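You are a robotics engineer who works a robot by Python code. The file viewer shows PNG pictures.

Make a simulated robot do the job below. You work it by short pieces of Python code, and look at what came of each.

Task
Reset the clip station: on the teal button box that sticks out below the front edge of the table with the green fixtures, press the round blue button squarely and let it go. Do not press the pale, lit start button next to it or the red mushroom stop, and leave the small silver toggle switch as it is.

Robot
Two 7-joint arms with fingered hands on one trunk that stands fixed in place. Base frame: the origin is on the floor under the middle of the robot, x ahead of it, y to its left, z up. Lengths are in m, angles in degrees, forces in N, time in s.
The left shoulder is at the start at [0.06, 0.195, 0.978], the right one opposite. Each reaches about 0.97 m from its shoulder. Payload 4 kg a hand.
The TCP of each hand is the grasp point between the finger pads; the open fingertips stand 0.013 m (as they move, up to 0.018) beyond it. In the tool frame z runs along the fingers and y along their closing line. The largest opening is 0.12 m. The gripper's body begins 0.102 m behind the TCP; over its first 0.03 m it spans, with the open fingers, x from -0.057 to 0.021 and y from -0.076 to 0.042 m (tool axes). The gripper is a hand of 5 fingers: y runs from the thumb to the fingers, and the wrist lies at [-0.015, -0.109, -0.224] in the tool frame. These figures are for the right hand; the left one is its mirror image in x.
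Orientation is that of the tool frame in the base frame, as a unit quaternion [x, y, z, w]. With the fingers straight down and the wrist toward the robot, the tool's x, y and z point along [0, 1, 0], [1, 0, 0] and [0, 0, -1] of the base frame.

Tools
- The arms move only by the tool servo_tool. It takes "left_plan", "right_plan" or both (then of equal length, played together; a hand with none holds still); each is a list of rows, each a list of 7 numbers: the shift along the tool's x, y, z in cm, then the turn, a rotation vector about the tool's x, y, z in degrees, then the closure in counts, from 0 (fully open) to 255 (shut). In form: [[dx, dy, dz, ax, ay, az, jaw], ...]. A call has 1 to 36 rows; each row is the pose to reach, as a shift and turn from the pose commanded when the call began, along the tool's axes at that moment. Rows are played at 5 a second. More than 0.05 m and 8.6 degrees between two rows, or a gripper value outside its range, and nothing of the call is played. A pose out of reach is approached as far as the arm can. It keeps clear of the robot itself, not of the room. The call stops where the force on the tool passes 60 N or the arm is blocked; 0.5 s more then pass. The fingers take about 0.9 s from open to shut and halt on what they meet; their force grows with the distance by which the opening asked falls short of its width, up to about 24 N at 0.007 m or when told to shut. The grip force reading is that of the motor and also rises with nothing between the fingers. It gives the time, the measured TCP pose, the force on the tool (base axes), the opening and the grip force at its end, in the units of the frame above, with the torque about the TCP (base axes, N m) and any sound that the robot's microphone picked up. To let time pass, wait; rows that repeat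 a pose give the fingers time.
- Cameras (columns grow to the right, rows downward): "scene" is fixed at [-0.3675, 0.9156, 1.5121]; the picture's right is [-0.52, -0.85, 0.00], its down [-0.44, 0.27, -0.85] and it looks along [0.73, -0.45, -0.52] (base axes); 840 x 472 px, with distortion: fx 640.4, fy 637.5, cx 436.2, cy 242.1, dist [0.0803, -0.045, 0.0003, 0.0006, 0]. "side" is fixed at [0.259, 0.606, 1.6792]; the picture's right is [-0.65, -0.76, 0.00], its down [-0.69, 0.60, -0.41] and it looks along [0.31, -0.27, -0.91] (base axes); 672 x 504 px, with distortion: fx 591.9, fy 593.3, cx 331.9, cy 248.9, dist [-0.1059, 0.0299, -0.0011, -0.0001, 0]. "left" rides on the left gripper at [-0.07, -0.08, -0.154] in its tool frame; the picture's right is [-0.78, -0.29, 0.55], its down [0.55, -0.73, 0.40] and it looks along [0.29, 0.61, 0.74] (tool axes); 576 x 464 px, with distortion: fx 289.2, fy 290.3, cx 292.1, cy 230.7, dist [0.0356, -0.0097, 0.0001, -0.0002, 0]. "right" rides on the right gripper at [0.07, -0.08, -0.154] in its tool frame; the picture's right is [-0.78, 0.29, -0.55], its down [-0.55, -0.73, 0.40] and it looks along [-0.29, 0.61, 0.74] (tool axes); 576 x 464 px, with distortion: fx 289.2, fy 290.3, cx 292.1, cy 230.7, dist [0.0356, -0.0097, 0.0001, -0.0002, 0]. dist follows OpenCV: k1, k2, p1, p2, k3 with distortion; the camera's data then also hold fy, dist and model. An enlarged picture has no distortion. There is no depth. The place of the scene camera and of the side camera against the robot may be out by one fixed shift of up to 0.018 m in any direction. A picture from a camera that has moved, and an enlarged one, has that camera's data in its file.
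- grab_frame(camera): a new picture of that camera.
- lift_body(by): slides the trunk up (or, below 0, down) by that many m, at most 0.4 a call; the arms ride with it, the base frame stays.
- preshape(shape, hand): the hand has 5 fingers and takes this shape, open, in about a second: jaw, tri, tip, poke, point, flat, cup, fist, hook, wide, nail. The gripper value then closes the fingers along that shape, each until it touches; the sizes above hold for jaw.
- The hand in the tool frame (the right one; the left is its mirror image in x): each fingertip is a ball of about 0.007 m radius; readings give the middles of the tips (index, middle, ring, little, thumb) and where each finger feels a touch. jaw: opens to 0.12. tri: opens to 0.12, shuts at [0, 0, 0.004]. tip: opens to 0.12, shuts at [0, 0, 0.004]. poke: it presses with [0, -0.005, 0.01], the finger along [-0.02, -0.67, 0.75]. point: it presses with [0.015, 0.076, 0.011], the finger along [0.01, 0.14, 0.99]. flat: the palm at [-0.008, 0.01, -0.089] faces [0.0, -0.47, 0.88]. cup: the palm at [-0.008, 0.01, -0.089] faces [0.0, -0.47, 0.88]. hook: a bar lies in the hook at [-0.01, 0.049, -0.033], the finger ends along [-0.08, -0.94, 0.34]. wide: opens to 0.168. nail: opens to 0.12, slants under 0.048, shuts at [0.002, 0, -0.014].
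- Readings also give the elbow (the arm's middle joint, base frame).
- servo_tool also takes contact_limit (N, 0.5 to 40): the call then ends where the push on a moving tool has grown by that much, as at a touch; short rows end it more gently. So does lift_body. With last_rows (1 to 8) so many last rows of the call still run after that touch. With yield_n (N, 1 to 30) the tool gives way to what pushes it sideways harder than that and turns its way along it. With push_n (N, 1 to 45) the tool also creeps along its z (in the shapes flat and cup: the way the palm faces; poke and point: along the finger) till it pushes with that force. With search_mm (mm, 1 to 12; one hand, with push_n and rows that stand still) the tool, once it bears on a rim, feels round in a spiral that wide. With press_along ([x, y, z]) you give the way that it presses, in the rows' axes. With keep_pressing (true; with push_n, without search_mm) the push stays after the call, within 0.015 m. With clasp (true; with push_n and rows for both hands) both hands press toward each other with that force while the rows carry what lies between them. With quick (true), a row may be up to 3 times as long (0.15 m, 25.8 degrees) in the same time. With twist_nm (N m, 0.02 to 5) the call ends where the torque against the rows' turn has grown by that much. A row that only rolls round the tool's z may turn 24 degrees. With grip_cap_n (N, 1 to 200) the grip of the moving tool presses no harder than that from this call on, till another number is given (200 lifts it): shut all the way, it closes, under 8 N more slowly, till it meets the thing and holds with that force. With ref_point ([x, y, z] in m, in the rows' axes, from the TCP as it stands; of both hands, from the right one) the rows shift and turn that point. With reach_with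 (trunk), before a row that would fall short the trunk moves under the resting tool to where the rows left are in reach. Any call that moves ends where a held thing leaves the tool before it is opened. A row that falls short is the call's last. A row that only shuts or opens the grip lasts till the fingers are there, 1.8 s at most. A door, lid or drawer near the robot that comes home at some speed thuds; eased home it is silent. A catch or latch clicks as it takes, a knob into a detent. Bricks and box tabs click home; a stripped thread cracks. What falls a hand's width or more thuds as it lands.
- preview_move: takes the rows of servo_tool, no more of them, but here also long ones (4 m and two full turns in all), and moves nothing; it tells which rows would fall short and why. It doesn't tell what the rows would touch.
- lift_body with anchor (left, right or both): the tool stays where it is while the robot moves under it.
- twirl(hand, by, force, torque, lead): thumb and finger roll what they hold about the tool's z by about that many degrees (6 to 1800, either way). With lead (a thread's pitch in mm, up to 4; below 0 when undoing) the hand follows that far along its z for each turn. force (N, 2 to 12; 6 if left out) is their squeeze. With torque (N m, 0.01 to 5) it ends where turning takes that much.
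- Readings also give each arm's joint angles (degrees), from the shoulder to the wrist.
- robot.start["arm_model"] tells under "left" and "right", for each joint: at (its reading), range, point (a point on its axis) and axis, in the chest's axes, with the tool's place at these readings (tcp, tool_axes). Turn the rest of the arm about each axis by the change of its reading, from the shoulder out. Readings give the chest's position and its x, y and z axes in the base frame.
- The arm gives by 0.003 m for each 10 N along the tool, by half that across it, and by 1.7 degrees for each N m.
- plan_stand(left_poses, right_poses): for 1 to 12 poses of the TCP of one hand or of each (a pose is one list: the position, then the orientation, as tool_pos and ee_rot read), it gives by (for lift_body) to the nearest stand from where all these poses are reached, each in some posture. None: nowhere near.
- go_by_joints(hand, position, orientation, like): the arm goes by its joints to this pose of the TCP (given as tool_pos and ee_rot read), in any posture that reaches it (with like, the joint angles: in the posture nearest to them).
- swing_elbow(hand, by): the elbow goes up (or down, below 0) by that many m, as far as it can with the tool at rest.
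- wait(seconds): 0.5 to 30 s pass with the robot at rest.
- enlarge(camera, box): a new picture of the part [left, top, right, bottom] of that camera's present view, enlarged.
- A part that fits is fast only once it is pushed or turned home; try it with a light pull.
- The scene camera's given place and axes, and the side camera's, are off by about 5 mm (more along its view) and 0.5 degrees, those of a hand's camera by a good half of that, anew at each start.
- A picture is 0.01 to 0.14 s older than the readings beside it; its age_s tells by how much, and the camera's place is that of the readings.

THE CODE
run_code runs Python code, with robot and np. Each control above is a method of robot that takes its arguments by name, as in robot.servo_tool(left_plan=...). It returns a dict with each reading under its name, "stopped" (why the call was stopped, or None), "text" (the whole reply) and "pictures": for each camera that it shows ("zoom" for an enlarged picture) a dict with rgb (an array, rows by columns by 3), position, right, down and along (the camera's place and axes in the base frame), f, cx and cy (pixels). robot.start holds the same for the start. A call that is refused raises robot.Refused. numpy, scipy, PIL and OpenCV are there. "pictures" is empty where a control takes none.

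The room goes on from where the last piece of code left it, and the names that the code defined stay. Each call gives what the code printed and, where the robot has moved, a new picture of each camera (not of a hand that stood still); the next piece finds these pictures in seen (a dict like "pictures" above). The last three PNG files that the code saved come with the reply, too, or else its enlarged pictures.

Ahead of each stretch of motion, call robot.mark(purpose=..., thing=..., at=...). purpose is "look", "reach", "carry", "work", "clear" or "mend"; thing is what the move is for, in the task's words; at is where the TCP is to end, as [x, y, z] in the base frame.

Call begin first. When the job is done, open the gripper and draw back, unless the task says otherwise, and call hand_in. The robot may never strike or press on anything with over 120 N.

Request:
begin()

```text
The code runs in /workdir/runs/start0.
time: 0.0
left_tool_pos: [0.374, 0.5208, 1.044]
left_ee_rot: [0.707, 0.707, -0.002, 0.001]
left_ft_force: [-1.0, 1.3, 0.7]
left_torque: [0.01, 0.02, 0.0]
left_opening: 0.1195
left_grasp_force: 0.0
left_shape: jaw
left_fingertips: [[-0.0056, 0.0666, 0.0054], [0.0116, 0.0668, 0.0047], [0.0284, 0.068, 0.0005], [0.0435, 0.0694, -0.0177], [-0.0007, -0.0676, 0.0024]]
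left_joint angles: [33.6, -16.0, -1.0, 104.0, 8.3, 51.4, -44.2]
left_elbow: [0.0094, 0.2811, 1.3164]
right_tool_pos: [0.4864, 0.0543, 1.0557]
right_ee_rot: [0.707, 0.707, 0.0, 0.0]
right_ft_force: [-0.7, -0.2, 0.2]
right_torque: [-0.03, 0.0, 0.03]
right_opening: 0.12
right_grasp_force: 0.1
right_shape: jaw
right_fingertips: [[0.0066, 0.0662, 0.0047], [-0.0114, 0.0667, 0.0058], [-0.0273, 0.068, -0.0008], [-0.0433, 0.0698, -0.0184], [-0.0001, -0.0679, 0.0025]]
right_joint angles: [-44.7, 13.7, -6.0, 96.8, 137.0, -57.0, -127.5]
right_elbow: [0.1481, -0.2323, 1.3167]
trunk travel left (down, up): [-0.4, 0.19]
chest position: [0.0023, 0.0007, 0.9772]
chest axes: [[1.0, -0.0002, -0.0009], [0.0002, 1.0, -0.001], [0.0009, 0.001, 1.0]]
at 0 s; pictures: scene, right, left, side
```

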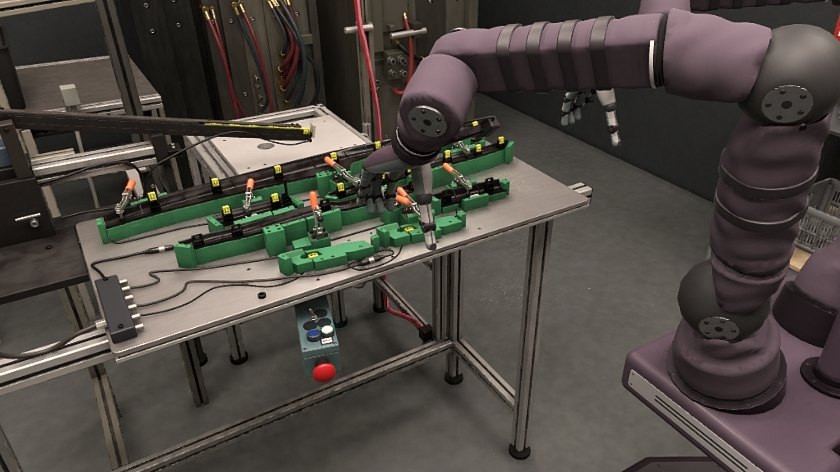

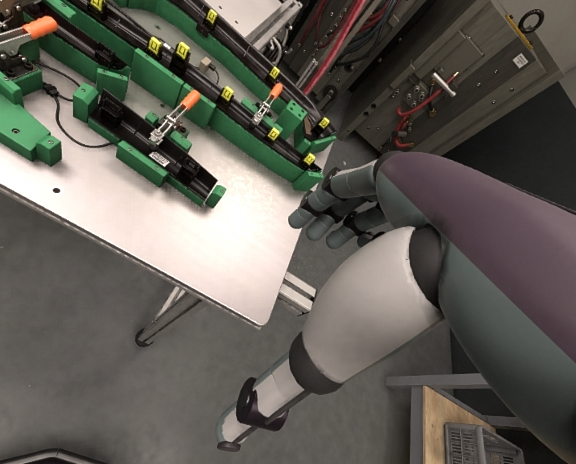

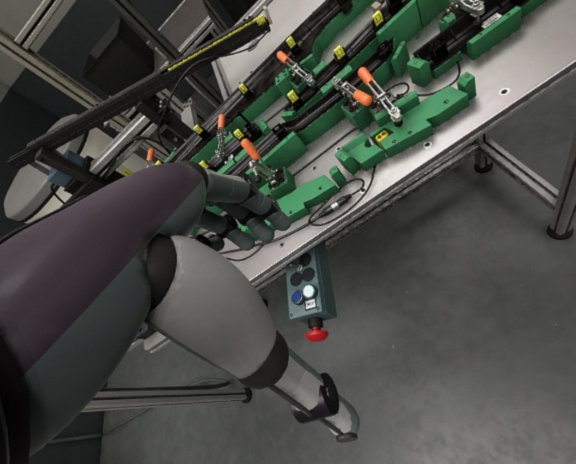

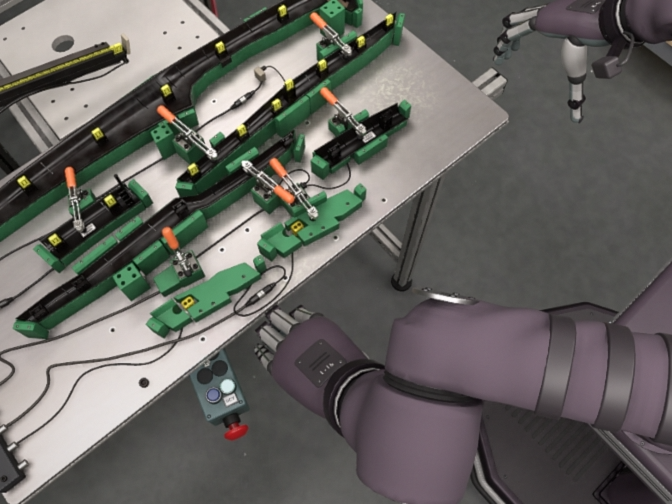

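```python
from PIL import Image
import json
print(robot.start.keys())
print(robot.start['arm_model'])
Z={}
for cam,box in [('scene',[270,285,370,395]),('side',[170,340,280,450]),('left',[260,240,360,350])]:
    r=robot.enlarge(camera=cam,box=box)
    p=r['pictures']['zoom']
    Z[cam]=p
    print(cam,{k:v for k,v in p.items() if k!='rgb'},p['rgb'].shape)
    Image.fromarray(p['rgb']).save(f'z_{cam}.png')
```

```text
dict_keys(['stopped', 'text', 'time', 'left_tool_pos', 'left_ee_rot', 'left_ft_force', 'left_torque', 'left_opening', 'left_grasp_force', 'left_shape', 'left_fingertips', 'left_joint angles', 'left_elbow', 'right_tool_pos', 'right_ee_rot', 'right_ft_force', 'right_torque', 'right_opening', 'right_grasp_force', 'right_shape', 'right_fingertips', 'right_joint angles', 'right_elbow', 'trunk travel left (down, up)', 'chest position', 'chest axes', 'pictures', 'arm_model'])
{'left': {'at': [33.63, -15.97, -0.99, 103.99, 8.29, 51.36, -44.23], 'range': [[-129.0, 129.0], [-84.0, 118.0], [-147.0, 147.0], [2.0, 147.0], [-164.0, 164.0], [-115.0, 115.0], [-172.0, 172.0]], 'point': [[0.0593, 0.1368, -0.1556], [0.0591, 0.1937, 0.0005], [0.0348, 0.2133, 0.1015], [0.0079, 0.2819, 0.3398], [0.0998, 0.3559, 0.3572], [0.2617, 0.5335, 0.2913], [0.3038, 0.5336, 0.2355]], 'axis': [[-0.0008, 0.342, 0.9397], [-0.5535, 0.7825, -0.2852], [0.23, -0.1856, -0.9554], [-0.5672, 0.7721, -0.2865], [-0.823, -0.5449, 0.1607], [-0.5567, 0.7169, -0.4197], [-0.6025, -0.0006, 0.7982]], 'slides': [False, False, False, False, False, False, False], 'tcp': [0.3705, 0.5187, 0.0677], 'tool_axes': [[0.0001, 1.0, 0.0009], [1.0, -0.0001, 0.0008], [0.0008, 0.0009, -1.0]]}, 'right': {'at': [-44.69, 13.68, -5.97, 96.8, 137.03, -56.99, -127.48], 'range': [[-129.0, 129.0], [-84.0, 118.0], [-147.0, 147.0], [2.0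, 147.0], [-164.0, 164.0], [-115.0, 115.0], [-172.0, 172.0]], 'point': [[0.0593, -0.1385, -0.1559], [0.0591, -0.1956, 0.0001], [0.0768, -0.2144, 0.1026], [0.1467, -0.2338, 0.3413], [0.2395, -0.1622, 0.3632], [0.3752, 0.0375, 0.3018], [0.4174, 0.0376, 0.2459]], 'axis': [[0.0008, 0.3438, -0.939], [-0.7035, 0.6676, 0.2438], [0.1672, -0.178, 0.9697], [-0.6278, 0.7392, 0.2439], [0.7351, 0.6661, -0.1266], [0.6339, -0.6089, 0.4769], [0.6021, 0.0016, -0.7984]], 'slides': [False, False, False, False, False, False, False], 'tcp': [0.4839, 0.0529, 0.0782], 'tool_axes': [[-0.0005, 1.0, 0.0016], [1.0, 0.0005, 0.0004], [0.0004, 0.0016, -1.0]]}}
scene {'position': array([-0.3675,  0.9156,  1.5121]), 'right': array([-0.5219, -0.853 ,  0.    ]), 'down': array([-0.4435,  0.2713, -0.8542]), 'along': array([ 0.7287, -0.4458, -0.5199]), 'f': 2762.9, 'cx': 918.6, 'cy': -184.9, 'age_s': 0.032} (475, 840, 3)
side {'position': array([0.259 , 0.606 , 1.6792]), 'right': array([-0.6537, -0.7567,  0.    ]), 'down': array([-0.6894,  0.5956, -0.4123]), 'along': array([ 0.312 , -0.2695, -0.911 ]), 'f': 2631.3, 'cx': 818.9, 'cy': -405.6, 'age_s': 0.038} (506, 672, 3)
left {'position': array([0.2932, 0.4509, 1.1986]), 'right': array([-0.2893, -0.7865, -0.5456]), 'down': array([-0.7356,  0.5474, -0.399 ]), 'along': array([ 0.6126,  0.286 , -0.7369]), 'f': 1223.1, 'cx': 212.4, 'cy': -39.1, 'age_s': 0.024} (461, 576, 3)
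at 0 s; pictures: z_scene.png, z_side.png, z_left.png
```

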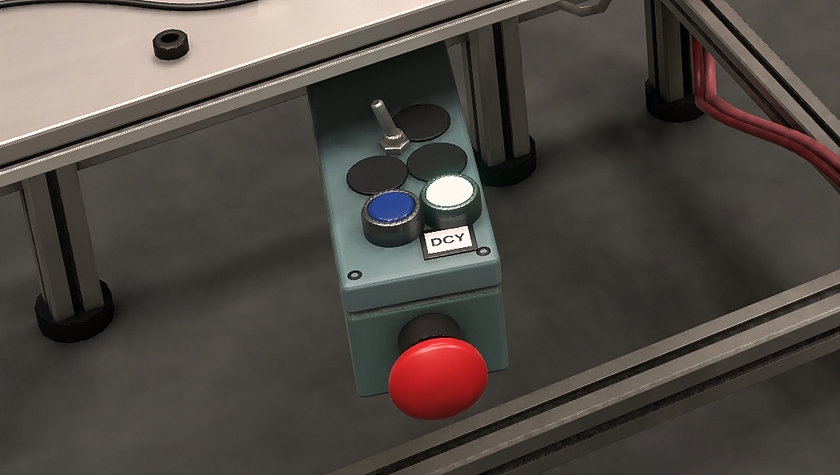

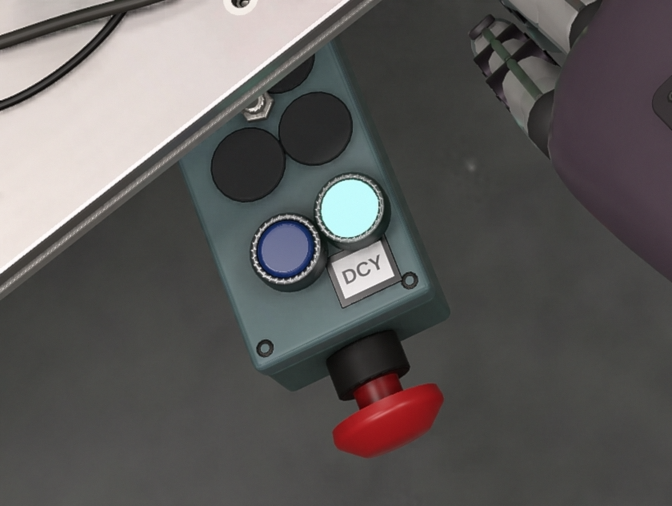

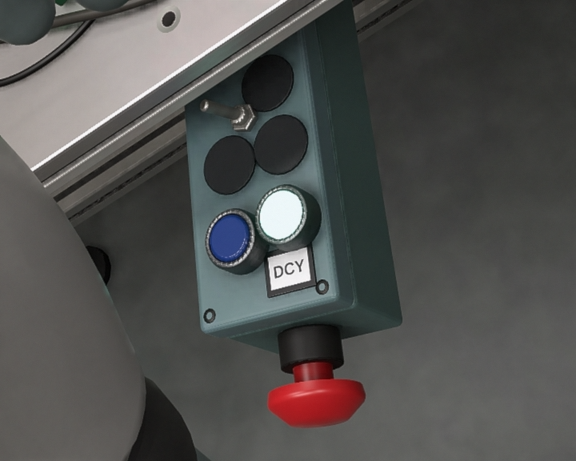

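```python
def ray(p,uv):
    d=p['along']+p['right']*(uv[0]-p['cx'])/p['f']+p['down']*(uv[1]-p['cy'])/p['f']
    return np.array(p['position']),d/np.linalg.norm(d)
def tri(rs):
    A=np.zeros((3,3));b=np.zeros(3)
    for o,d in rs:
        M=np.eye(3)-np.outer(d,d);A+=M;b+=M@o
    x=np.linalg.solve(A,b)
    return x,[np.linalg.norm(np.cross(x-o,d)) for o,d in rs]
def proj(p,X):
    v=np.array(X)-p['position']
    return np.array([p['cx']+p['f']*v@p['right']/(v@p['along']),p['cy']+p['f']*v@p['down']/(v@p['along'])])
F={'blue':dict(scene=(391,206),side=(286,248),left=(229,237)),
'white':dict(scene=(450,190),side=(350,208),left=(281,214)),
'sl':dict(scene=(354,274.5),side=(265,347.5),left=(209,316)),
'sr':dict(scene=(483,251),side=(409,280.5),left=(322,287)),
'b1':dict(scene=(377,174.5),side=(248,164),left=(229.5,164.5)),
'b2':dict(scene=(437,162),side=(315.5,128.5),left=(281,144.5)),
'b3':dict(scene=(422,122),left=(267.5,82)),
'tog':dict(scene=(377,103),left=(205,105)),
'dcy':dict(scene=(448,239.5),side=(362,270.5),left=(289,270)),
}
P={}
np.set_printoptions(precision=4,suppress=True)
for k,v in F.items():
    x,e=tri([ray(Z[c],uv) for c,uv in v.items()]);P[k]=x
    print(k,x,np.array(e))
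    if len(v)==3:
        for a,b in [('scene','side'),('scene','left'),('side','left')]:
            x,e=tri([ray(Z[c],v[c]) for c in (a,b)]);print('    ',a,b,x,np.array(e))
pts=np.array([P[k] for k in ['sl','sr','b1','b2','b3','dcy']])
u,s,vt=np.linalg.svd(pts-pts.mean(0));print(s,vt)
```

```text
blue [0.5005 0.6386 0.7924] [0.0053 0.0054 0.0085]
     scene side [0.5012 0.6359 0.784 ] [0.0021 0.0021]
     scene left [0.5042 0.6416 0.7896] [0.0063 0.0063]
     side left [0.4918 0.632  0.8212] [0.0017 0.0017]
white [0.4972 0.6144 0.7926] [0.0052 0.0053 0.0085]
     scene side [0.4977 0.6115 0.7846] [0.0019 0.0019]
     scene left [0.501  0.6171 0.7896] [0.0063 0.0063]
     side left [0.4882 0.6088 0.8224] [0.0016 0.0016]
sl [0.4817 0.6635 0.7809] [0.0052 0.0054 0.0084]
     scene side [0.4822 0.661  0.7726] [0.002 0.002]
     scene left [0.4849 0.6666 0.7783] [0.0062 0.0062]
     side left [0.4742 0.6561 0.8091] [0.002 0.002]
sr [0.4683 0.6139 0.7806] [0.0051 0.0054 0.0087]
     scene side [0.468  0.6109 0.7731] [0.0018 0.0018]
     scene left [0.4719 0.6166 0.7776] [0.0064 0.0064]
     side left [0.4602 0.6082 0.8124] [0.0022 0.0022]
b1 [0.534  0.6321 0.7833] [0.0053 0.0054 0.0082]
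     scene side [0.5355 0.6293 0.7742] [0.0021 0.0021]
     scene left [0.5377 0.635  0.7805] [0.0062 0.0062]
     side left [0.524  0.6259 0.812 ] [0.001 0.001]
b2 [0.529  0.6074 0.7831] [0.0054 0.0054 0.0084]
     scene side [0.5302 0.6044 0.7742] [0.002 0.002]
     scene left [0.5328 0.6102 0.7801] [0.0063 0.0063]
     side left [0.5184 0.6021 0.8137] [0.001 0.001]
b3 [0.5609 0.6051 0.7812] [0.0065 0.0065]
tog [0.5532 0.6258 0.8045] [0.006 0.006]
dcy [0.4806 0.6237 0.7821] [0.0051 0.0051 0.0085]
     scene side [0.4807 0.6208 0.7744] [0.0017 0.0017]
     scene left [0.4839 0.6264 0.7794] [0.0063 0.0063]
     side left [0.4725 0.6179 0.8122] [0.0019 0.0019]
[0.0869 0.0419 0.0023] [[ 0.9463 -0.3231  0.013 ]
 [-0.323  -0.9464 -0.0061]
 [ 0.0143  0.0016 -0.9999]]
at 0 s; pictures: none, as the robot has not moved
```

```python
from scipy.spatial.transform import Rotation as R
import cv2
S=robot.start
def tipsW(S,h):
    Rm=R.from_quat(S[h+'_ee_rot']).as_matrix()
    return np.array(S[h+'_tool_pos'])+np.array(S[h+'_fingertips'])@Rm.T
for h in ['left','right']: print(h,tipsW(S,h))
print({k:{kk:vv for kk,vv in v.items() if kk!='rgb'} for k,v in S['pictures'].items()})
ims=[]
Z2={}
for nm,cam,box in [('scL','scene',[340,150,470,260]),('scR','scene',[540,70,650,160]),('siR','side',[480,0,620,130]),('siL','side',[240,290,340,390])]:
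    p=robot.enlarge(camera=cam,box=box)['pictures']['zoom'];Z2[nm]=p
    im=p['rgb'].copy()
    for h in ['left','right']:
        for X in tipsW(S,h):
            uv=proj(p,X)
            if abs(uv).max()<2000:
                cv2.circle(im,(int(round(uv[0])),int(round(uv[1]))),int(round(p['f']*0.007/((X-p['position'])@p['along']))),(255,255,0),1)
                if 0<uv[0]<im.shape[1] and 0<uv[1]<im.shape[0]: print(nm,h,uv)
    ims.append(im)
Image.fromarray(np.vstack(ims[:2]) if ims[0].shape[1]==ims[1].shape[1] else ims[0]).save('a.png')
Image.fromarray(ims[2]).save('b.png');Image.fromarray(ims[3]).save('c.png')
print([i.shape for i in ims])
```

```text
left [[0.4406 0.5152 1.0385]
 [0.4408 0.5324 1.0392]
 [0.442  0.5492 1.0433]
 [0.4434 0.5644 1.0614]
 [0.3064 0.5201 1.0417]]
right [[0.5526 0.0609 1.051 ]
 [0.5531 0.0429 1.0499]
 [0.5544 0.027  1.0565]
 [0.5562 0.011  1.0741]
 [0.4185 0.0542 1.0532]]
{'scene': {'position': array([-0.3675,  0.9156,  1.5121]), 'right': array([-0.5219, -0.853 ,  0.    ]), 'down': array([-0.4435,  0.2713, -0.8542]), 'along': array([ 0.7287, -0.4458, -0.5199]), 'f': 640.4, 'cx': 436.2, 'cy': 242.1, 'fy': 637.5, 'dist': array([ 0.0803, -0.045 ,  0.0003,  0.0006,  0.    ]), 'model': 'radial', 'age_s': 0.032}, 'right': {'position': array([0.4074, 0.1256, 1.2081]), 'right': array([ 0.2922, -0.7842,  0.5474]), 'down': array([-0.7354, -0.5502, -0.3956]), 'along': array([ 0.6113, -0.2869, -0.7375]), 'f': 289.2, 'cx': 292.1, 'cy': 230.7, 'fy': 290.3, 'dist': array([ 0.0356, -0.0097,  0.0001, -0.0002,  0.    ]), 'model': 'radial', 'age_s': 0.028}, 'left': {'position': array([0.2932, 0.4509, 1.1986]), 'right': array([-0.2893, -0.7865, -0.5456]), 'down': array([-0.7356,  0.5474, -0.399 ]), 'along': array([ 0.6126,  0.286 , -0.7369]), 'f': 289.2, 'cx':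 292.1, 'cy': 230.7, 'fy': 290.3, 'dist': array([ 0.0356, -0.0097,  0.0001, -0.0002,  0.    ]), 'model': 'radial', 'age_s': 0.024}, 'side': {'position': array([0.259 , 0.606 , 1.6792]), 'right': array([-0.6537, -0.7567,  0.    ]), 'down': array([-0.6894,  0.5956, -0.4123]), 'along': array([ 0.312 , -0.2695, -0.911 ]), 'f': 591.9, 'cx': 331.9, 'cy': 248.9, 'fy': 593.3, 'dist': array([-0.1059,  0.0299, -0.0011, -0.0001,  0.    ]), 'model': 'radial', 'age_s': 0.038}}
scL left [335.9456 227.2669]
scL left [293.7976 237.0068]
scL left [250.1675 236.9879]
scL left [207.1006 200.8618]
scL left [510.4266 383.8454]
scR right [240.7939 261.6976]
scR right [275.5334 255.3094]
scR right [306.4817 230.3379]
scR right [339.8016 177.6978]
scR right [507.0439 367.7258]
siR right [102.768  228.7288]
siR right [133.5586 205.9504]
siR right [164.1373 170.1388]
siR right [202.4446 111.0844]
siR right [395.0524 435.3941]
siL left [324.6752 172.5714]
siL left [263.8881 219.7522]
siL left [199.016  258.9356]
siL left [129.6514 276.4887]
[(475, 840, 3), (475, 840, 3), (506, 672, 3), (506, 672, 3)]
at 0 s; pictures: a.png, b.png, c.png
```

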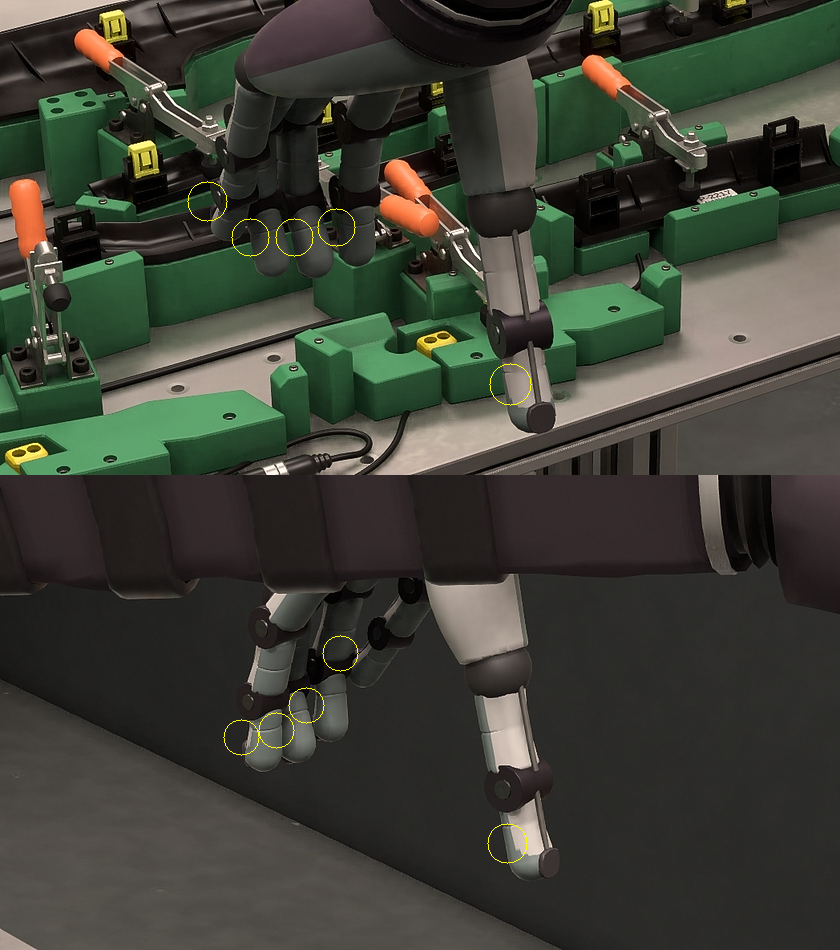

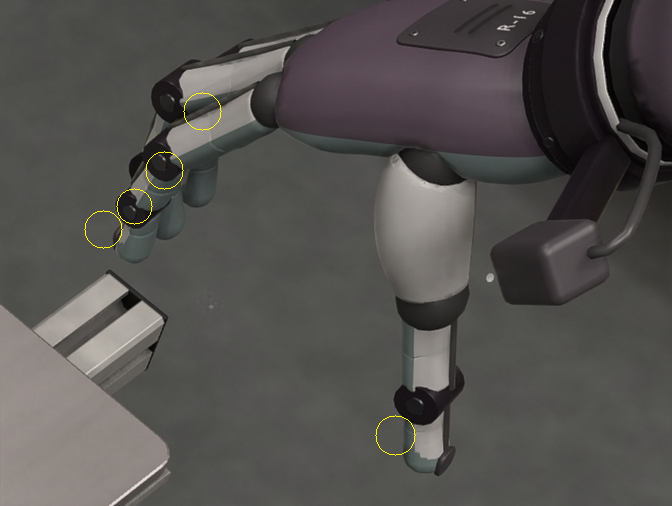

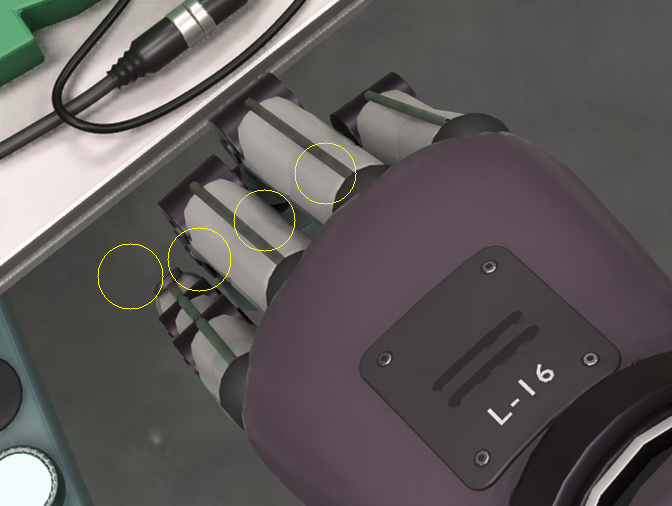

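```python
from scipy.optimize import least_squares
L=tipsW(S,'left');Rr=tipsW(S,'right')
obs=[('scL',L[0],(358,247)),('scL',L[1],(314,259)),('scL',L[2],(270,259)),('scL',L[4],(530,409)),
('scR',Rr[0],(263,278)),('scR',Rr[1],(297,271)),('scR',Rr[2],(330,247)),('scR',Rr[4],(529,386)),
('siR',Rr[0],(134,246)),('siR',Rr[1],(168,223)),('siR',Rr[2],(199,190)),('siR',Rr[4],(424,455))]
def adj(p,t,rv):
    q=dict(p);Rm=R.from_rotvec(rv).as_matrix()
    q['position']=p['position']+t
    for k in ['right','down','along']:q[k]=Rm@p[k]
    return q
names=list(F.keys())
def cams(x):
    sh=x[0:3]
    return {'scene':(sh+x[3:6],x[6:9]),'side':(sh+x[9:12],x[12:15]),'left':(x[15:18],x[18:21])}
def res(x):
    c=cams(x);r=[]
    for nm,X,uv in obs:
        cam='scene' if nm.startswith('sc') else 'side'
        r+=list((proj(adj(Z2[nm],*c[cam]),X)-uv)/3.0)
    for i,k in enumerate(names):
        X=x[21+3*i:24+3*i]
        for cam,uv in F[k].items():
            r+=list((proj(adj(Z[cam],*c[cam]),X)-uv)/1.0)
    r+=list(x[0:3]/0.01)+list(x[3:6]/0.003)+list(x[6:9]/np.radians(.3))+list(x[9:12]/0.003)+list(x[12:15]/np.radians(.3))+list(x[15:18]/0.0018)+list(x[18:21]/np.radians(.2))
    return np.array(r)
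x0=np.concatenate([np.zeros(21)]+[P[k] for k in names])
sol=least_squares(res,x0);x=sol.x
print(x[:21].reshape(-1,3),sol.cost)
cov=np.linalg.inv(sol.jac.T@sol.jac)
P2={k:x[21+3*i:24+3*i] for i,k in enumerate(names)}
for k in P2:print(k,P2[k])
print('sd',np.sqrt(np.diag(cov))[21:24])
C=cams(x)
pts=np.array([P2[k] for k in ['sl','sr','b1','b2','b3','dcy']])
u,s,vt=np.linalg.svd(pts-pts.mean(0));print(s,vt)
for nm,cam,box in [('sc','scene',[200,230,420,400]),('si','side',[100,280,320,460]),('le','left',[220,170,420,350])]:
    p=robot.enlarge(camera=cam,box=box)['pictures']['zoom'];Z2[nm]=p
    Image.fromarray(p['rgb']).save(nm+'.png')
```

```text
[[ 0.0076  0.0028  0.0077]
 [ 0.0002 -0.0014  0.0001]
 [ 0.003   0.0005  0.0012]
 [ 0.0005  0.0016  0.0006]
 [ 0.0034  0.0005  0.0061]
 [-0.0006 -0.001   0.0001]
 [-0.0015  0.0006 -0.0013]] 6.575150075557329
blue [0.5078 0.643  0.7924]
white [0.5045 0.6185 0.7926]
sl [0.4885 0.668  0.7813]
sr [0.4749 0.6179 0.7813]
b1 [0.5419 0.6365 0.7826]
b2 [0.5368 0.6117 0.7825]
b3 [0.5653 0.6067 0.7832]
tog [0.5578 0.6275 0.8063]
dcy [0.4875 0.6279 0.7826]
sd [0.0021 0.0012 0.0022]
[0.0865 0.0425 0.0009] [[ 0.9373 -0.3482  0.0176]
 [-0.3483 -0.9374  0.0026]
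 [-0.0156  0.0086  0.9998]]
at 0 s; pictures: sc.png, si.png, le.png
```

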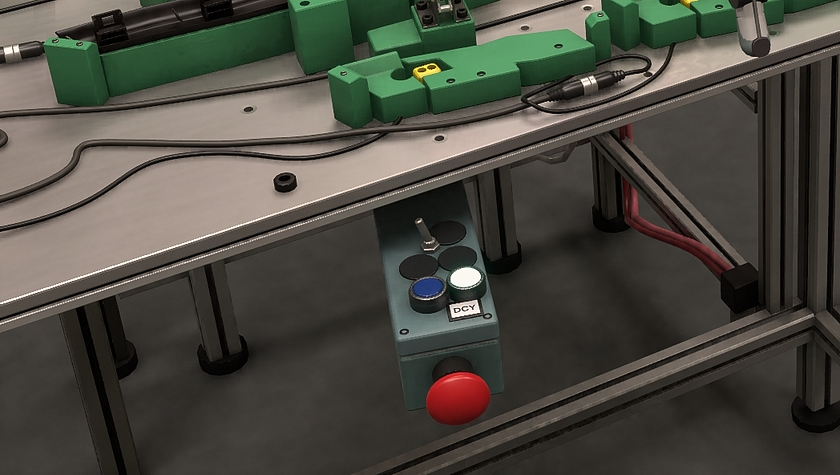

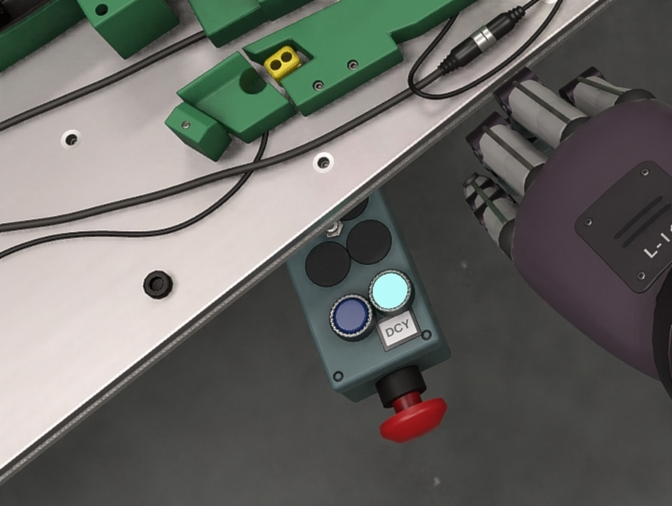

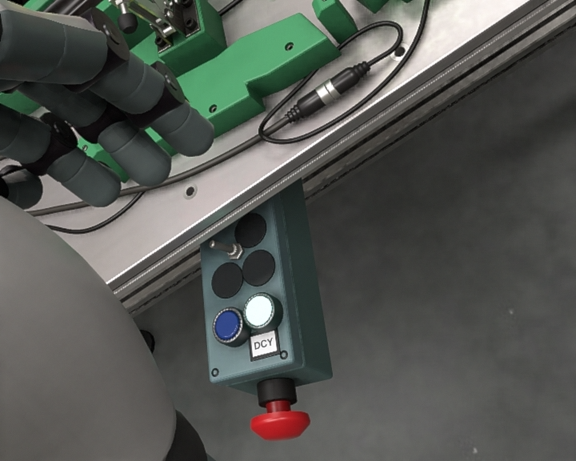

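```python
A={'sc':adj(Z2['sc'],*C['scene']),'si':adj(Z2['si'],*C['side']),'le':adj(Z2['le'],*C['left'])}
hole,e=tri([ray(A['sc'],(439,138)),ray(A['si'],(323,162)),ray(A['le'],(190,191))]);print('hole',hole,e)
h2,e=tri([ray(A['sc'],(248,109)),ray(A['si'],(71,139))]);print('hole2',h2,e)
def onz(p,uv,z):
    o,d=ray(p,uv);return o+d*(z-o[2])/d[2]
zt=hole[2]
for nm,uvs in [('sc',[(0,309),(400,183),(840,41)]),('si',[(0,468),(300,232),(595,0)]),('le',[(112,287),(300,165),(545,0)])]:
    for uv in uvs:print(nm,onz(A[nm],uv,zt))
for nm,uvs in [('si',[(0,483),(300,246),(612,0)])]:
    for uv in uvs:print('low',nm,onz(A[nm],uv,zt-0.01))
m,e=tri([ray(A['sc'],(458,398)),ray(A['si'],(413,420)),ray(A['le'],(280,424))]);print('mushroom',m,e)
for nm,uvs in {'clamp':[('scene',(314,194)),('side',(167,231))]}.items():
    print(nm,tri([ray(adj(S['pictures'][c],*C[c]),uv) for c,uv in uvs]))
print('green',tri([ray(A['sc'],(557,45)),ray(A['le'],(289,46))]),tri([ray(A['sc'],(343,73)),ray(A['si'],(186,124))]))
```

```text
hole [0.5637 0.6053 0.86  ] [np.float64(0.00020517246005169273), np.float64(0.00043776348031597555), np.float64(0.0005936512944560677)]
hole2 [0.6615 0.7    0.8601] [np.float64(0.0002438655700188962), np.float64(0.00024386557001898724)]
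sc [0.5356 0.8825 0.86  ]
sc [0.5308 0.6449 0.86  ]
sc [0.528  0.3189 0.86  ]
si [0.5409 0.8145 0.86  ]
si [0.5413 0.6358 0.86  ]
si [0.5417 0.4377 0.86  ]
le [0.5353 0.6772 0.86  ]
le [0.5334 0.5356 0.86  ]
le [0.5345 0.3831 0.86  ]
low si [0.5381 0.8206 0.85  ]
low si [0.5385 0.6403 0.85  ]
low si [0.5388 0.4284 0.85  ]
mushroom [0.4498 0.6517 0.7481] [np.float64(0.0002099190460939754), np.float64(0.0005740594105339635), np.float64(0.00042037269452758385)]
clamp (array([0.6787, 0.5542, 0.969 ]), [np.float64(0.00013886580304317873), np.float64(0.00013886580304336212)])
green (array([0.5926, 0.5053, 0.8826]), [np.float64(0.0006298988158521101), np.float64(0.0006298988158522037)]) (array([0.6124, 0.6471, 0.8975]), [np.float64(0.0002840250800362636), np.float64(0.00028402508003639877)])
at 0 s; pictures: none, as the robot has not moved
```

```python
B=P2['blue'].copy()
robot.mark(purpose='reach',thing='round blue button',at=[float(B[0]-0.076),float(B[1]+0.015),float(B[2]+0.04)])
r=robot.preshape(shape='point',hand='left')
print(r['text'])
last=r
```

```text
time: 1.6
left_tool_pos: [0.3742, 0.521, 1.0439]
left_ee_rot: [0.707, 0.707, -0.002, 0.001]
left_ft_force: [-0.2, -0.7, -0.3]
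left_torque: [-0.02, 0.0, -0.02]
left_opening: 0.0001
left_grasp_force: 0.1
left_shape: point
left_fingertips: [[-0.0138, 0.078, 0.0052], [0.0086, -0.0116, -0.0657], [0.0223, -0.0128, -0.0711], [0.0371, -0.0141, -0.0721], [-0.02, 0.0486, -0.0296]]
left_joint angles: [33.6, -15.9, -1.0, 103.9, 8.2, 51.4, -44.2]
left_elbow: [0.0121, 0.2853, 1.3162]
right_tool_pos: [0.4867, 0.0546, 1.0559]
right_ee_rot: [0.707, 0.707, -0.001, 0.001]
right_ft_force: [-0.3, -0.9, 0.1]
right_torque: [0.01, -0.01, 0.0]
right_opening: 0.12
right_grasp_force: 0.0
right_shape: jaw
right_fingertips: [[0.0066, 0.0662, 0.0047], [-0.0114, 0.0667, 0.0058], [-0.0273, 0.068, -0.0008], [-0.0433, 0.0698, -0.0184], [-0.0001, -0.0679, 0.0025]]
right_joint angles: [-44.7, 13.8, -6.0, 96.6, 137.1, -57.1, -127.6]
right_elbow: [0.1504, -0.2322, 1.3199]
trunk travel left (down, up): [-0.4, 0.19]
chest position: [0.0022, 0.0007, 0.9772]
chest axes: [[1.0, 0.0, -0.0009], [0.0, 1.0, -0.001], [0.0009, 0.001, 1.0]]
at 2 s; pictures: scene, left, side
```

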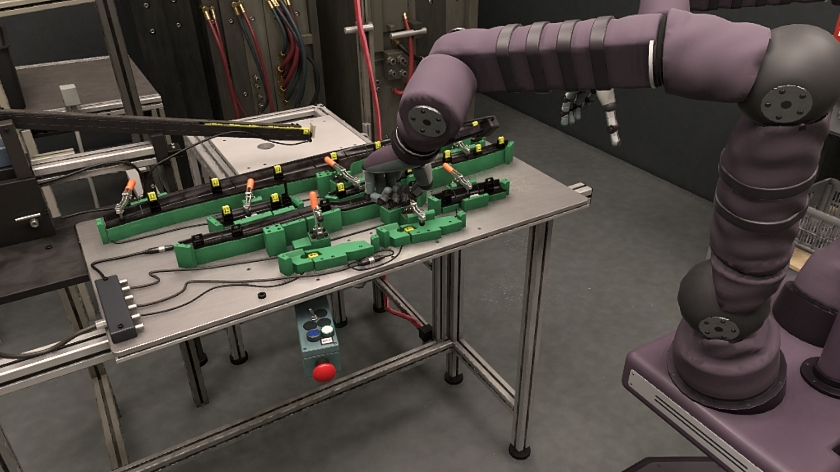

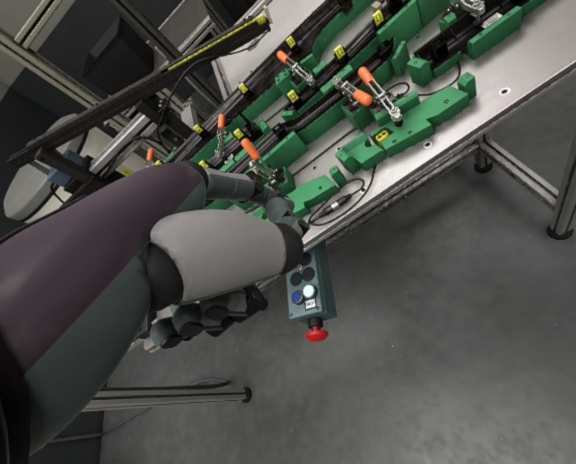

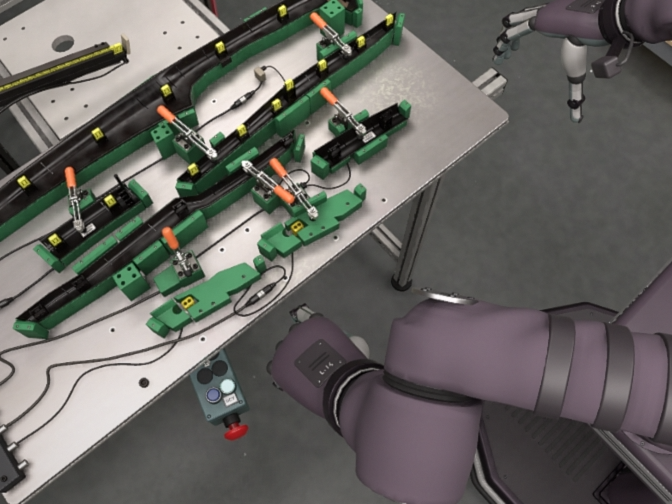

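```python
def pose(r,h='left'):
    return np.array(r[h+'_tool_pos']),R.from_quat(r[h+'_ee_rot'])
p0,R0=pose(last)
tipT=np.array(last['left_fingertips'][0])
Rdown=R.from_matrix(np.array([[0,1,0],[1,0,0],[0,0,-1]]).T)
# tilt so that the finger is nearly plumb
Rg=Rdown*R.from_rotvec([np.radians(6),0,0])
print('finger dir',Rg.apply([-0.01,0.14,0.99]))
hover=B+np.array([0,0,0.007+0.035])
pg=hover-Rg.apply(tipT)
print(pg)
def rows_to(p0,R0,ps,Rs,jaw=0):
    return [[*(R0.inv().apply(p-p0)*100),*np.degrees((R0.inv()*Rk).as_rotvec()),jaw] for p,Rk in zip(ps,Rs)]
t0=p0+R0.apply(tipT)
c1=t0+np.array([0.02,0.08,-0.04]);c2=hover+np.array([-0.006,0,0.10])
N=14
ps=[];Rs=[]
for i in range(1,N+1):
    s=i/N;s=s*s*(3-2*s)
    t=(1-s)**3*t0+3*s*(1-s)**2*c1+3*s*s*(1-s)*c2+s**3*hover
    Rk=R0*R.from_rotvec((R0.inv()*Rg).as_rotvec()*s)
    ps.append(t-Rk.apply(tipT));Rs.append(Rk);print(t)
rows=[[float(v) for v in row] for row in rows_to(p0,R0,ps,Rs)]
print(robot.preview_move(left_plan=rows)['text'])
p=robot.enlarge(camera='left',box=[200,140,360,280])['pictures']['zoom']
im=p['rgb'].copy();uv=proj(p,t0);cv2.circle(im,tuple(int(v) for v in uv),int(p['f']*0.007/0.23),(255,255,0),1)
Image.fromarray(im).save('a.png')
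p=adj(robot.enlarge(camera='scene',box=[340,140,470,240])['pictures']['zoom'],*C['scene'])
im=p['rgb'].copy();uv=proj(p,t0);cv2.circle(im,tuple(int(v) for v in uv),int(p['f']*0.007/1.0),(255,255,0),1)
Image.fromarray(im).save('b.png')
```

```text
finger dir [ 0.0357 -0.01   -0.9992]
[0.4308 0.6568 0.8478]
[0.4531 0.5107 1.0369]
[0.4556 0.5202 1.0318]
[0.4596 0.5345 1.0234]
[0.465  0.5517 1.0119]
[0.4713 0.5702 0.9972]
[0.4782 0.5885 0.9795]
[0.4852 0.6051 0.959 ]
[0.4918 0.619  0.9366]
[0.4974 0.6295 0.9131]
[0.5017 0.6366 0.8898]
[0.5047 0.6407 0.8684]
[0.5066 0.6425 0.8507]
[0.5075 0.6429 0.8388]
[0.5078 0.643  0.8344]
every row is in reach
left fingertips at the last pose, as now bent (base frame): [[0.504, 0.642, 0.837], [0.423, 0.665, 0.916], [0.422, 0.679, 0.921], [0.422, 0.693, 0.923], [0.479, 0.636, 0.873]]
at 2 s; pictures: scene, side, a.png, b.png
```

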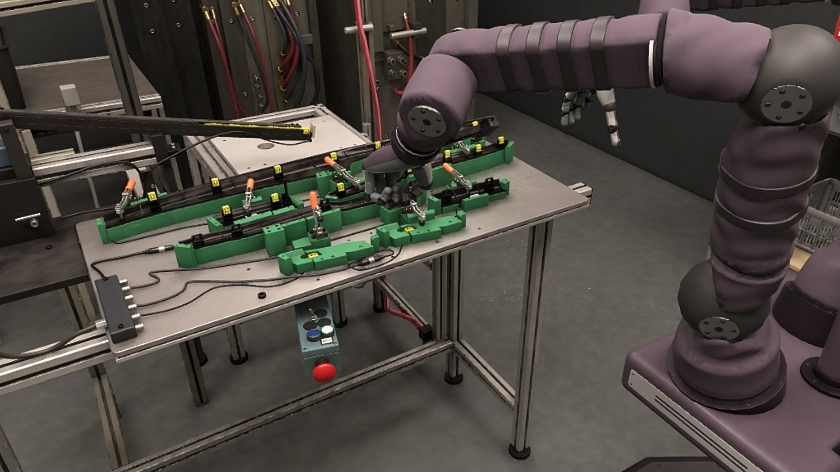

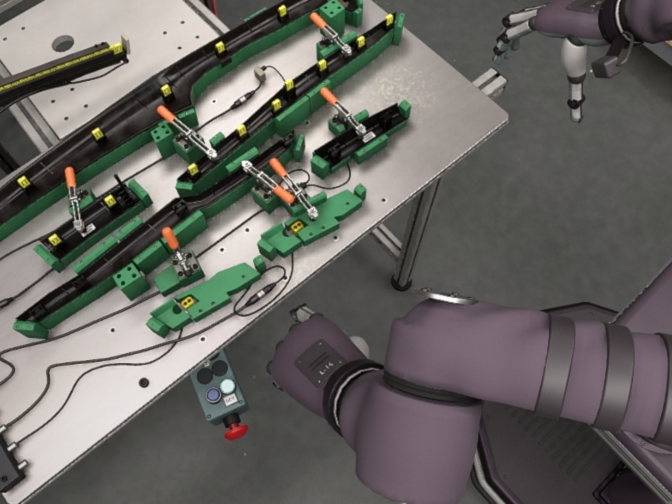

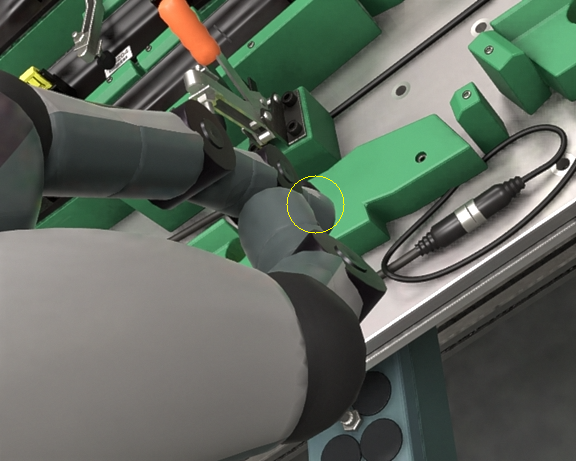

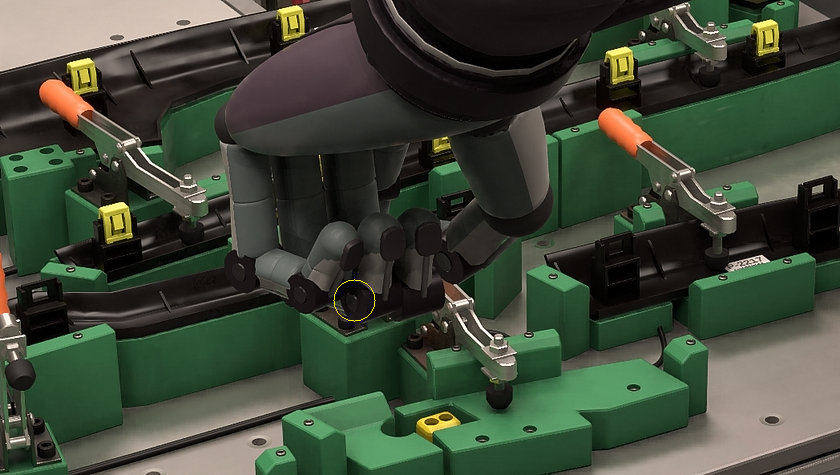

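```python
tipT=np.array([-0.0145,0.076,0.0045])
hover=B+np.array([0,0,0.007+0.053])
t0=p0+R0.apply(tipT)
c1=t0+np.array([0.02,0.08,-0.04]);c2=hover+np.array([-0.006,0,0.08])
N=12
ps=[];Rs=[]
for i in range(1,N+1):
    s=i/N;s=s*s*(3-2*s)
    t=(1-s)**3*t0+3*s*(1-s)**2*c1+3*s*s*(1-s)*c2+s**3*hover
    Rk=R0*R.from_rotvec((R0.inv()*Rg).as_rotvec()*s)
    ps.append(t-Rk.apply(tipT));Rs.append(Rk)
rows=[[float(v) for v in row] for row in rows_to(p0,R0,ps,Rs)]
robot.mark(purpose='reach',thing='round blue button',at=[float(v) for v in ps[-1]])
r=robot.servo_tool(left_plan=rows);last=r
print(r['text']);print('aim',ps[-1],hover,'tips',tipsW(r,'left'))
H={}
for nm,cam,box in [('le','left',[260,160,400,280]),('sc','scene',[270,260,380,390])]:
    p=robot.enlarge(camera=cam,box=box)['pictures']['zoom'];H[nm]=p
    Image.fromarray(p['rgb']).save(nm+'.png')
```

```text
time: 5.2
left_tool_pos: [0.4288, 0.6565, 0.8678]
left_ee_rot: [0.707, 0.705, -0.034, -0.037]
left_ft_force: [-0.8, -0.6, 0.3]
left_torque: [-0.01, -0.01, 0.04]
left_opening: 0.0001
left_grasp_force: 0.1
left_shape: point
left_fingertips: [[-0.0137, 0.0756, 0.0038], [0.0084, -0.0115, -0.0687], [0.0234, -0.0118, -0.0749], [0.0364, -0.0121, -0.0793], [-0.0203, 0.0465, -0.0299]]
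left_joint angles: [39.6, 17.3, -10.5, 83.4, 20.2, 46.0, -64.3]
left_elbow: [0.1644, 0.396, 1.2526]
right_tool_pos: [0.4869, 0.0545, 1.0559]
right_ee_rot: [0.707, 0.707, -0.001, 0.001]
right_ft_force: [0.0, 0.8, -0.1]
right_torque: [0.03, 0.02, 0.0]
right_opening: 0.12
right_grasp_force: 0.0
right_shape: jaw
right_fingertips: [[0.0066, 0.0662, 0.0047], [-0.0114, 0.0667, 0.0058], [-0.0273, 0.068, -0.0008], [-0.0433, 0.0698, -0.0184], [-0.0001, -0.0679, 0.0025]]
right_joint angles: [-44.7, 13.7, -6.0, 96.7, 137.1, -57.1, -127.6]
right_elbow: [0.1474, -0.2321, 1.3168]
left joints allow a turn about the tool's z of: [80.0, -190.0]
trunk travel left (down, up): [-0.4, 0.19]
chest position: [0.0027, 0.0011, 0.9772]
chest axes: [[1.0, 0.0, -0.0013], [0.0, 1.0, -0.0014], [0.0013, 0.0014, 1.0]]
aim [0.4327 0.6575 0.8648] [0.5078 0.643  0.8524] tips [[0.5036 0.6426 0.8564]
 [0.4243 0.6646 0.9373]
 [0.4246 0.6796 0.9436]
 [0.4248 0.6926 0.9481]
 [0.478  0.6359 0.8928]]
at 5 s; pictures: scene, left, side, le.png, sc.png
```

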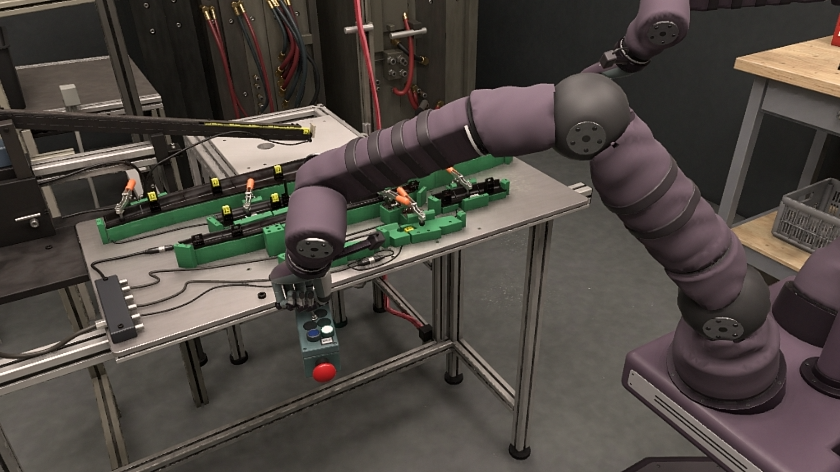

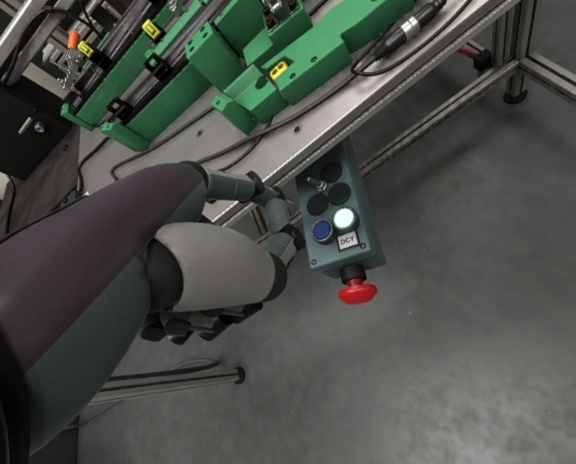

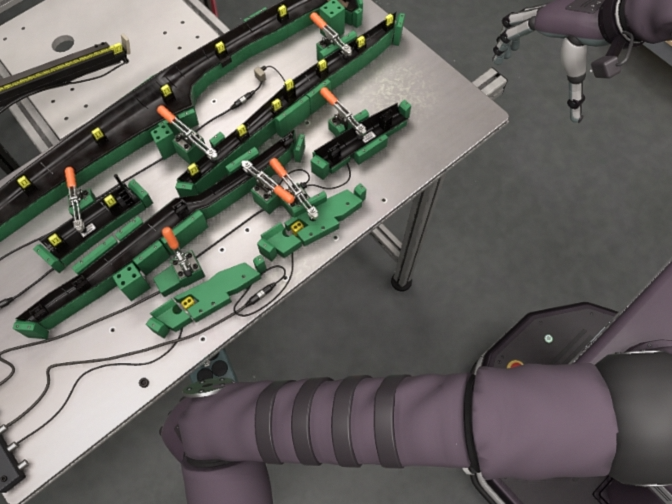

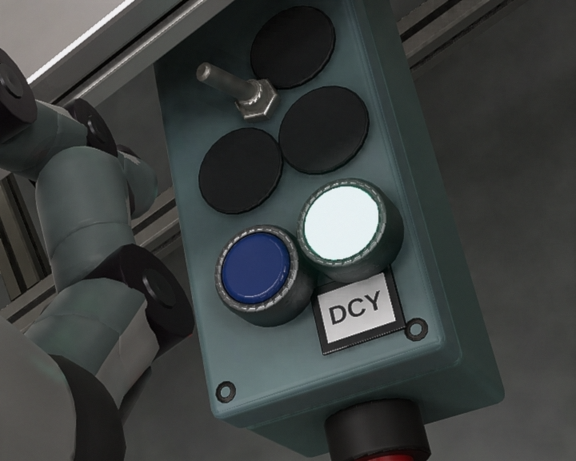

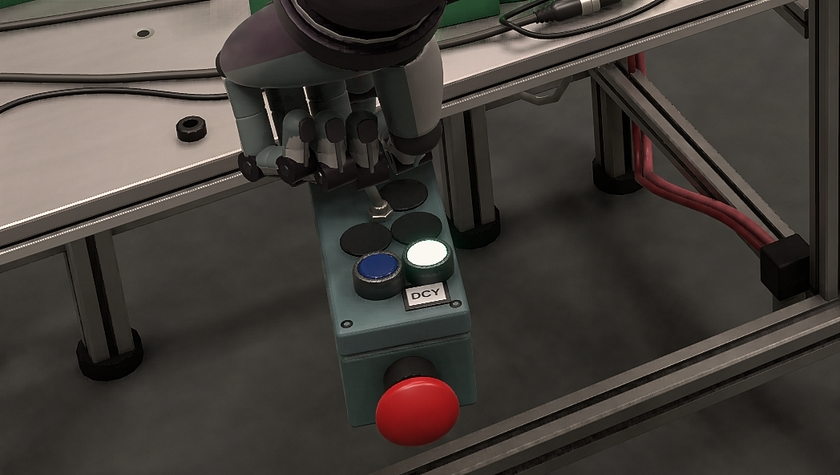

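```python
print({k:v for k,v in H['le'].items() if k!='rgb'})
print({k:v for k,v in r['pictures'].get('left',{}).items() if k!='rgb'})
g=robot.grab_frame(camera='left');print(g['text']);print(g.keys())
print({k:v for k,v in g['pictures']['left'].items() if k!='rgb'})
F2={'blue':(254.5,266.5),'white':(342,222),'sl':(225.5,391.5),'sr':(416,329),'b1':(241,170),'b2':(324,129.5),'b3':(293,46.5),'tog':(205,72),'dcy':(356,308)}
for k in F2:print(k,proj(H['le'],P2[k]),F2[k])
pz=robot.enlarge(camera='left',box=[270,180,366,260])['pictures']['zoom'];H['z']=pz
im=pz['rgb'].copy()
tw=tipsW(r,'left')
for X in (tw[0],tw[4]):
    uv=proj(pz,X);cv2.circle(im,tuple(int(round(v)) for v in uv),int(pz['f']*0.007/((X-pz['position'])@pz['along'])),(255,255,0),1);print(uv)
Image.fromarray(im).save('a.png')
```

```text
{'position': array([0.3639, 0.5862, 1.0287]), 'right': array([-0.3461, -0.7821, -0.5182]), 'down': array([-0.77  ,  0.5524, -0.3195]), 'along': array([ 0.5362,  0.2884, -0.7933]), 'f': 1117.2, 'cx': 142.3, 'cy': 271.3, 'age_s': 0.043}
{}
taken
dict_keys(['stopped', 'text', 'taken', 'pictures'])
{'position': array([0.3639, 0.5862, 1.0287]), 'right': array([-0.3461, -0.7821, -0.5182]), 'down': array([-0.77  ,  0.5524, -0.3195]), 'along': array([ 0.5362,  0.2884, -0.7933]), 'f': 289.2, 'cx': 292.1, 'cy': 230.7, 'fy': 290.3, 'dist': array([ 0.0356, -0.0097,  0.0001, -0.0002,  0.    ]), 'model': 'radial', 'age_s': 0.043}
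blue [254.5389 255.5957] (254.5, 266.5)
white [341.0031 209.8293] (342, 222)
sl [224.655  381.4416] (225.5, 391.5)
sr [416.2743 318.0717] (416, 329)
b1 [239.3658 159.0613] (241, 170)
b2 [323.1374 118.3138] (324, 129.5)
b3 [292.561   34.7996] (293, 46.5)
tog [202.9378  59.3624] (205, 72)
dcy [355.4057 298.0093] (356, 308)
[115.2653 135.2606]
[ 65.797  137.2019]
at 5 s; pictures: a.png
```

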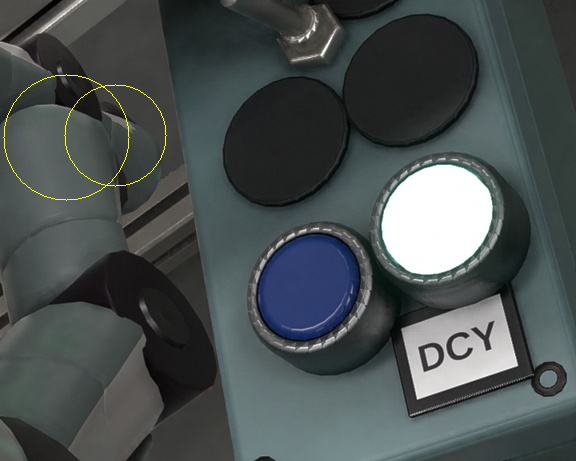

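```python
im=Z2['le']['rgb'].copy();p=Z2['le']
for X in L[:4]:
    uv=proj(p,X);rad=p['f']*0.007/((X-p['position'])@p['along']);print(uv,rad)
    cv2.circle(im,tuple(int(round(v)) for v in uv),int(rad),(255,255,0),1)
Image.fromarray(im[60:260,0:260]).resize((1040,800),Image.LANCZOS).save('a.png')
p=S['pictures']['left']
K=np.array([[p['f'],0,p['cx']],[0,p['fy'],p['cy']],[0,0,1]])
v=L[4]-p['position'];vc=np.array([[v@p['right'],v@p['down'],v@p['along']]])
uv=cv2.projectPoints(vc,np.zeros(3),np.zeros(3),K,p['dist'])[0].ravel();print('thumb',uv,p['f']*0.007/vc[0,2])
im=np.array(Image.fromarray(p['rgb'][380:460,300:390]).resize((720,640),Image.LANCZOS))
cv2.circle(im,(int((uv[0]-300+.5)*8),int((uv[1]-380+.5)*8)),int(8*p['f']*0.007/vc[0,2]),(255,255,0),1)
Image.fromarray(im).save('b.png')
```

```text
[197.5029 124.8494] 23.051066080670545
[152.9223 154.5717] 22.594330892560688
[103.0678 175.8893] 22.35193291141144
[ 25.3686 176.6974] 23.15939363319317
thumb [347.9943 416.8739] 14.10797917643057
at 5 s; pictures: a.png, b.png
```

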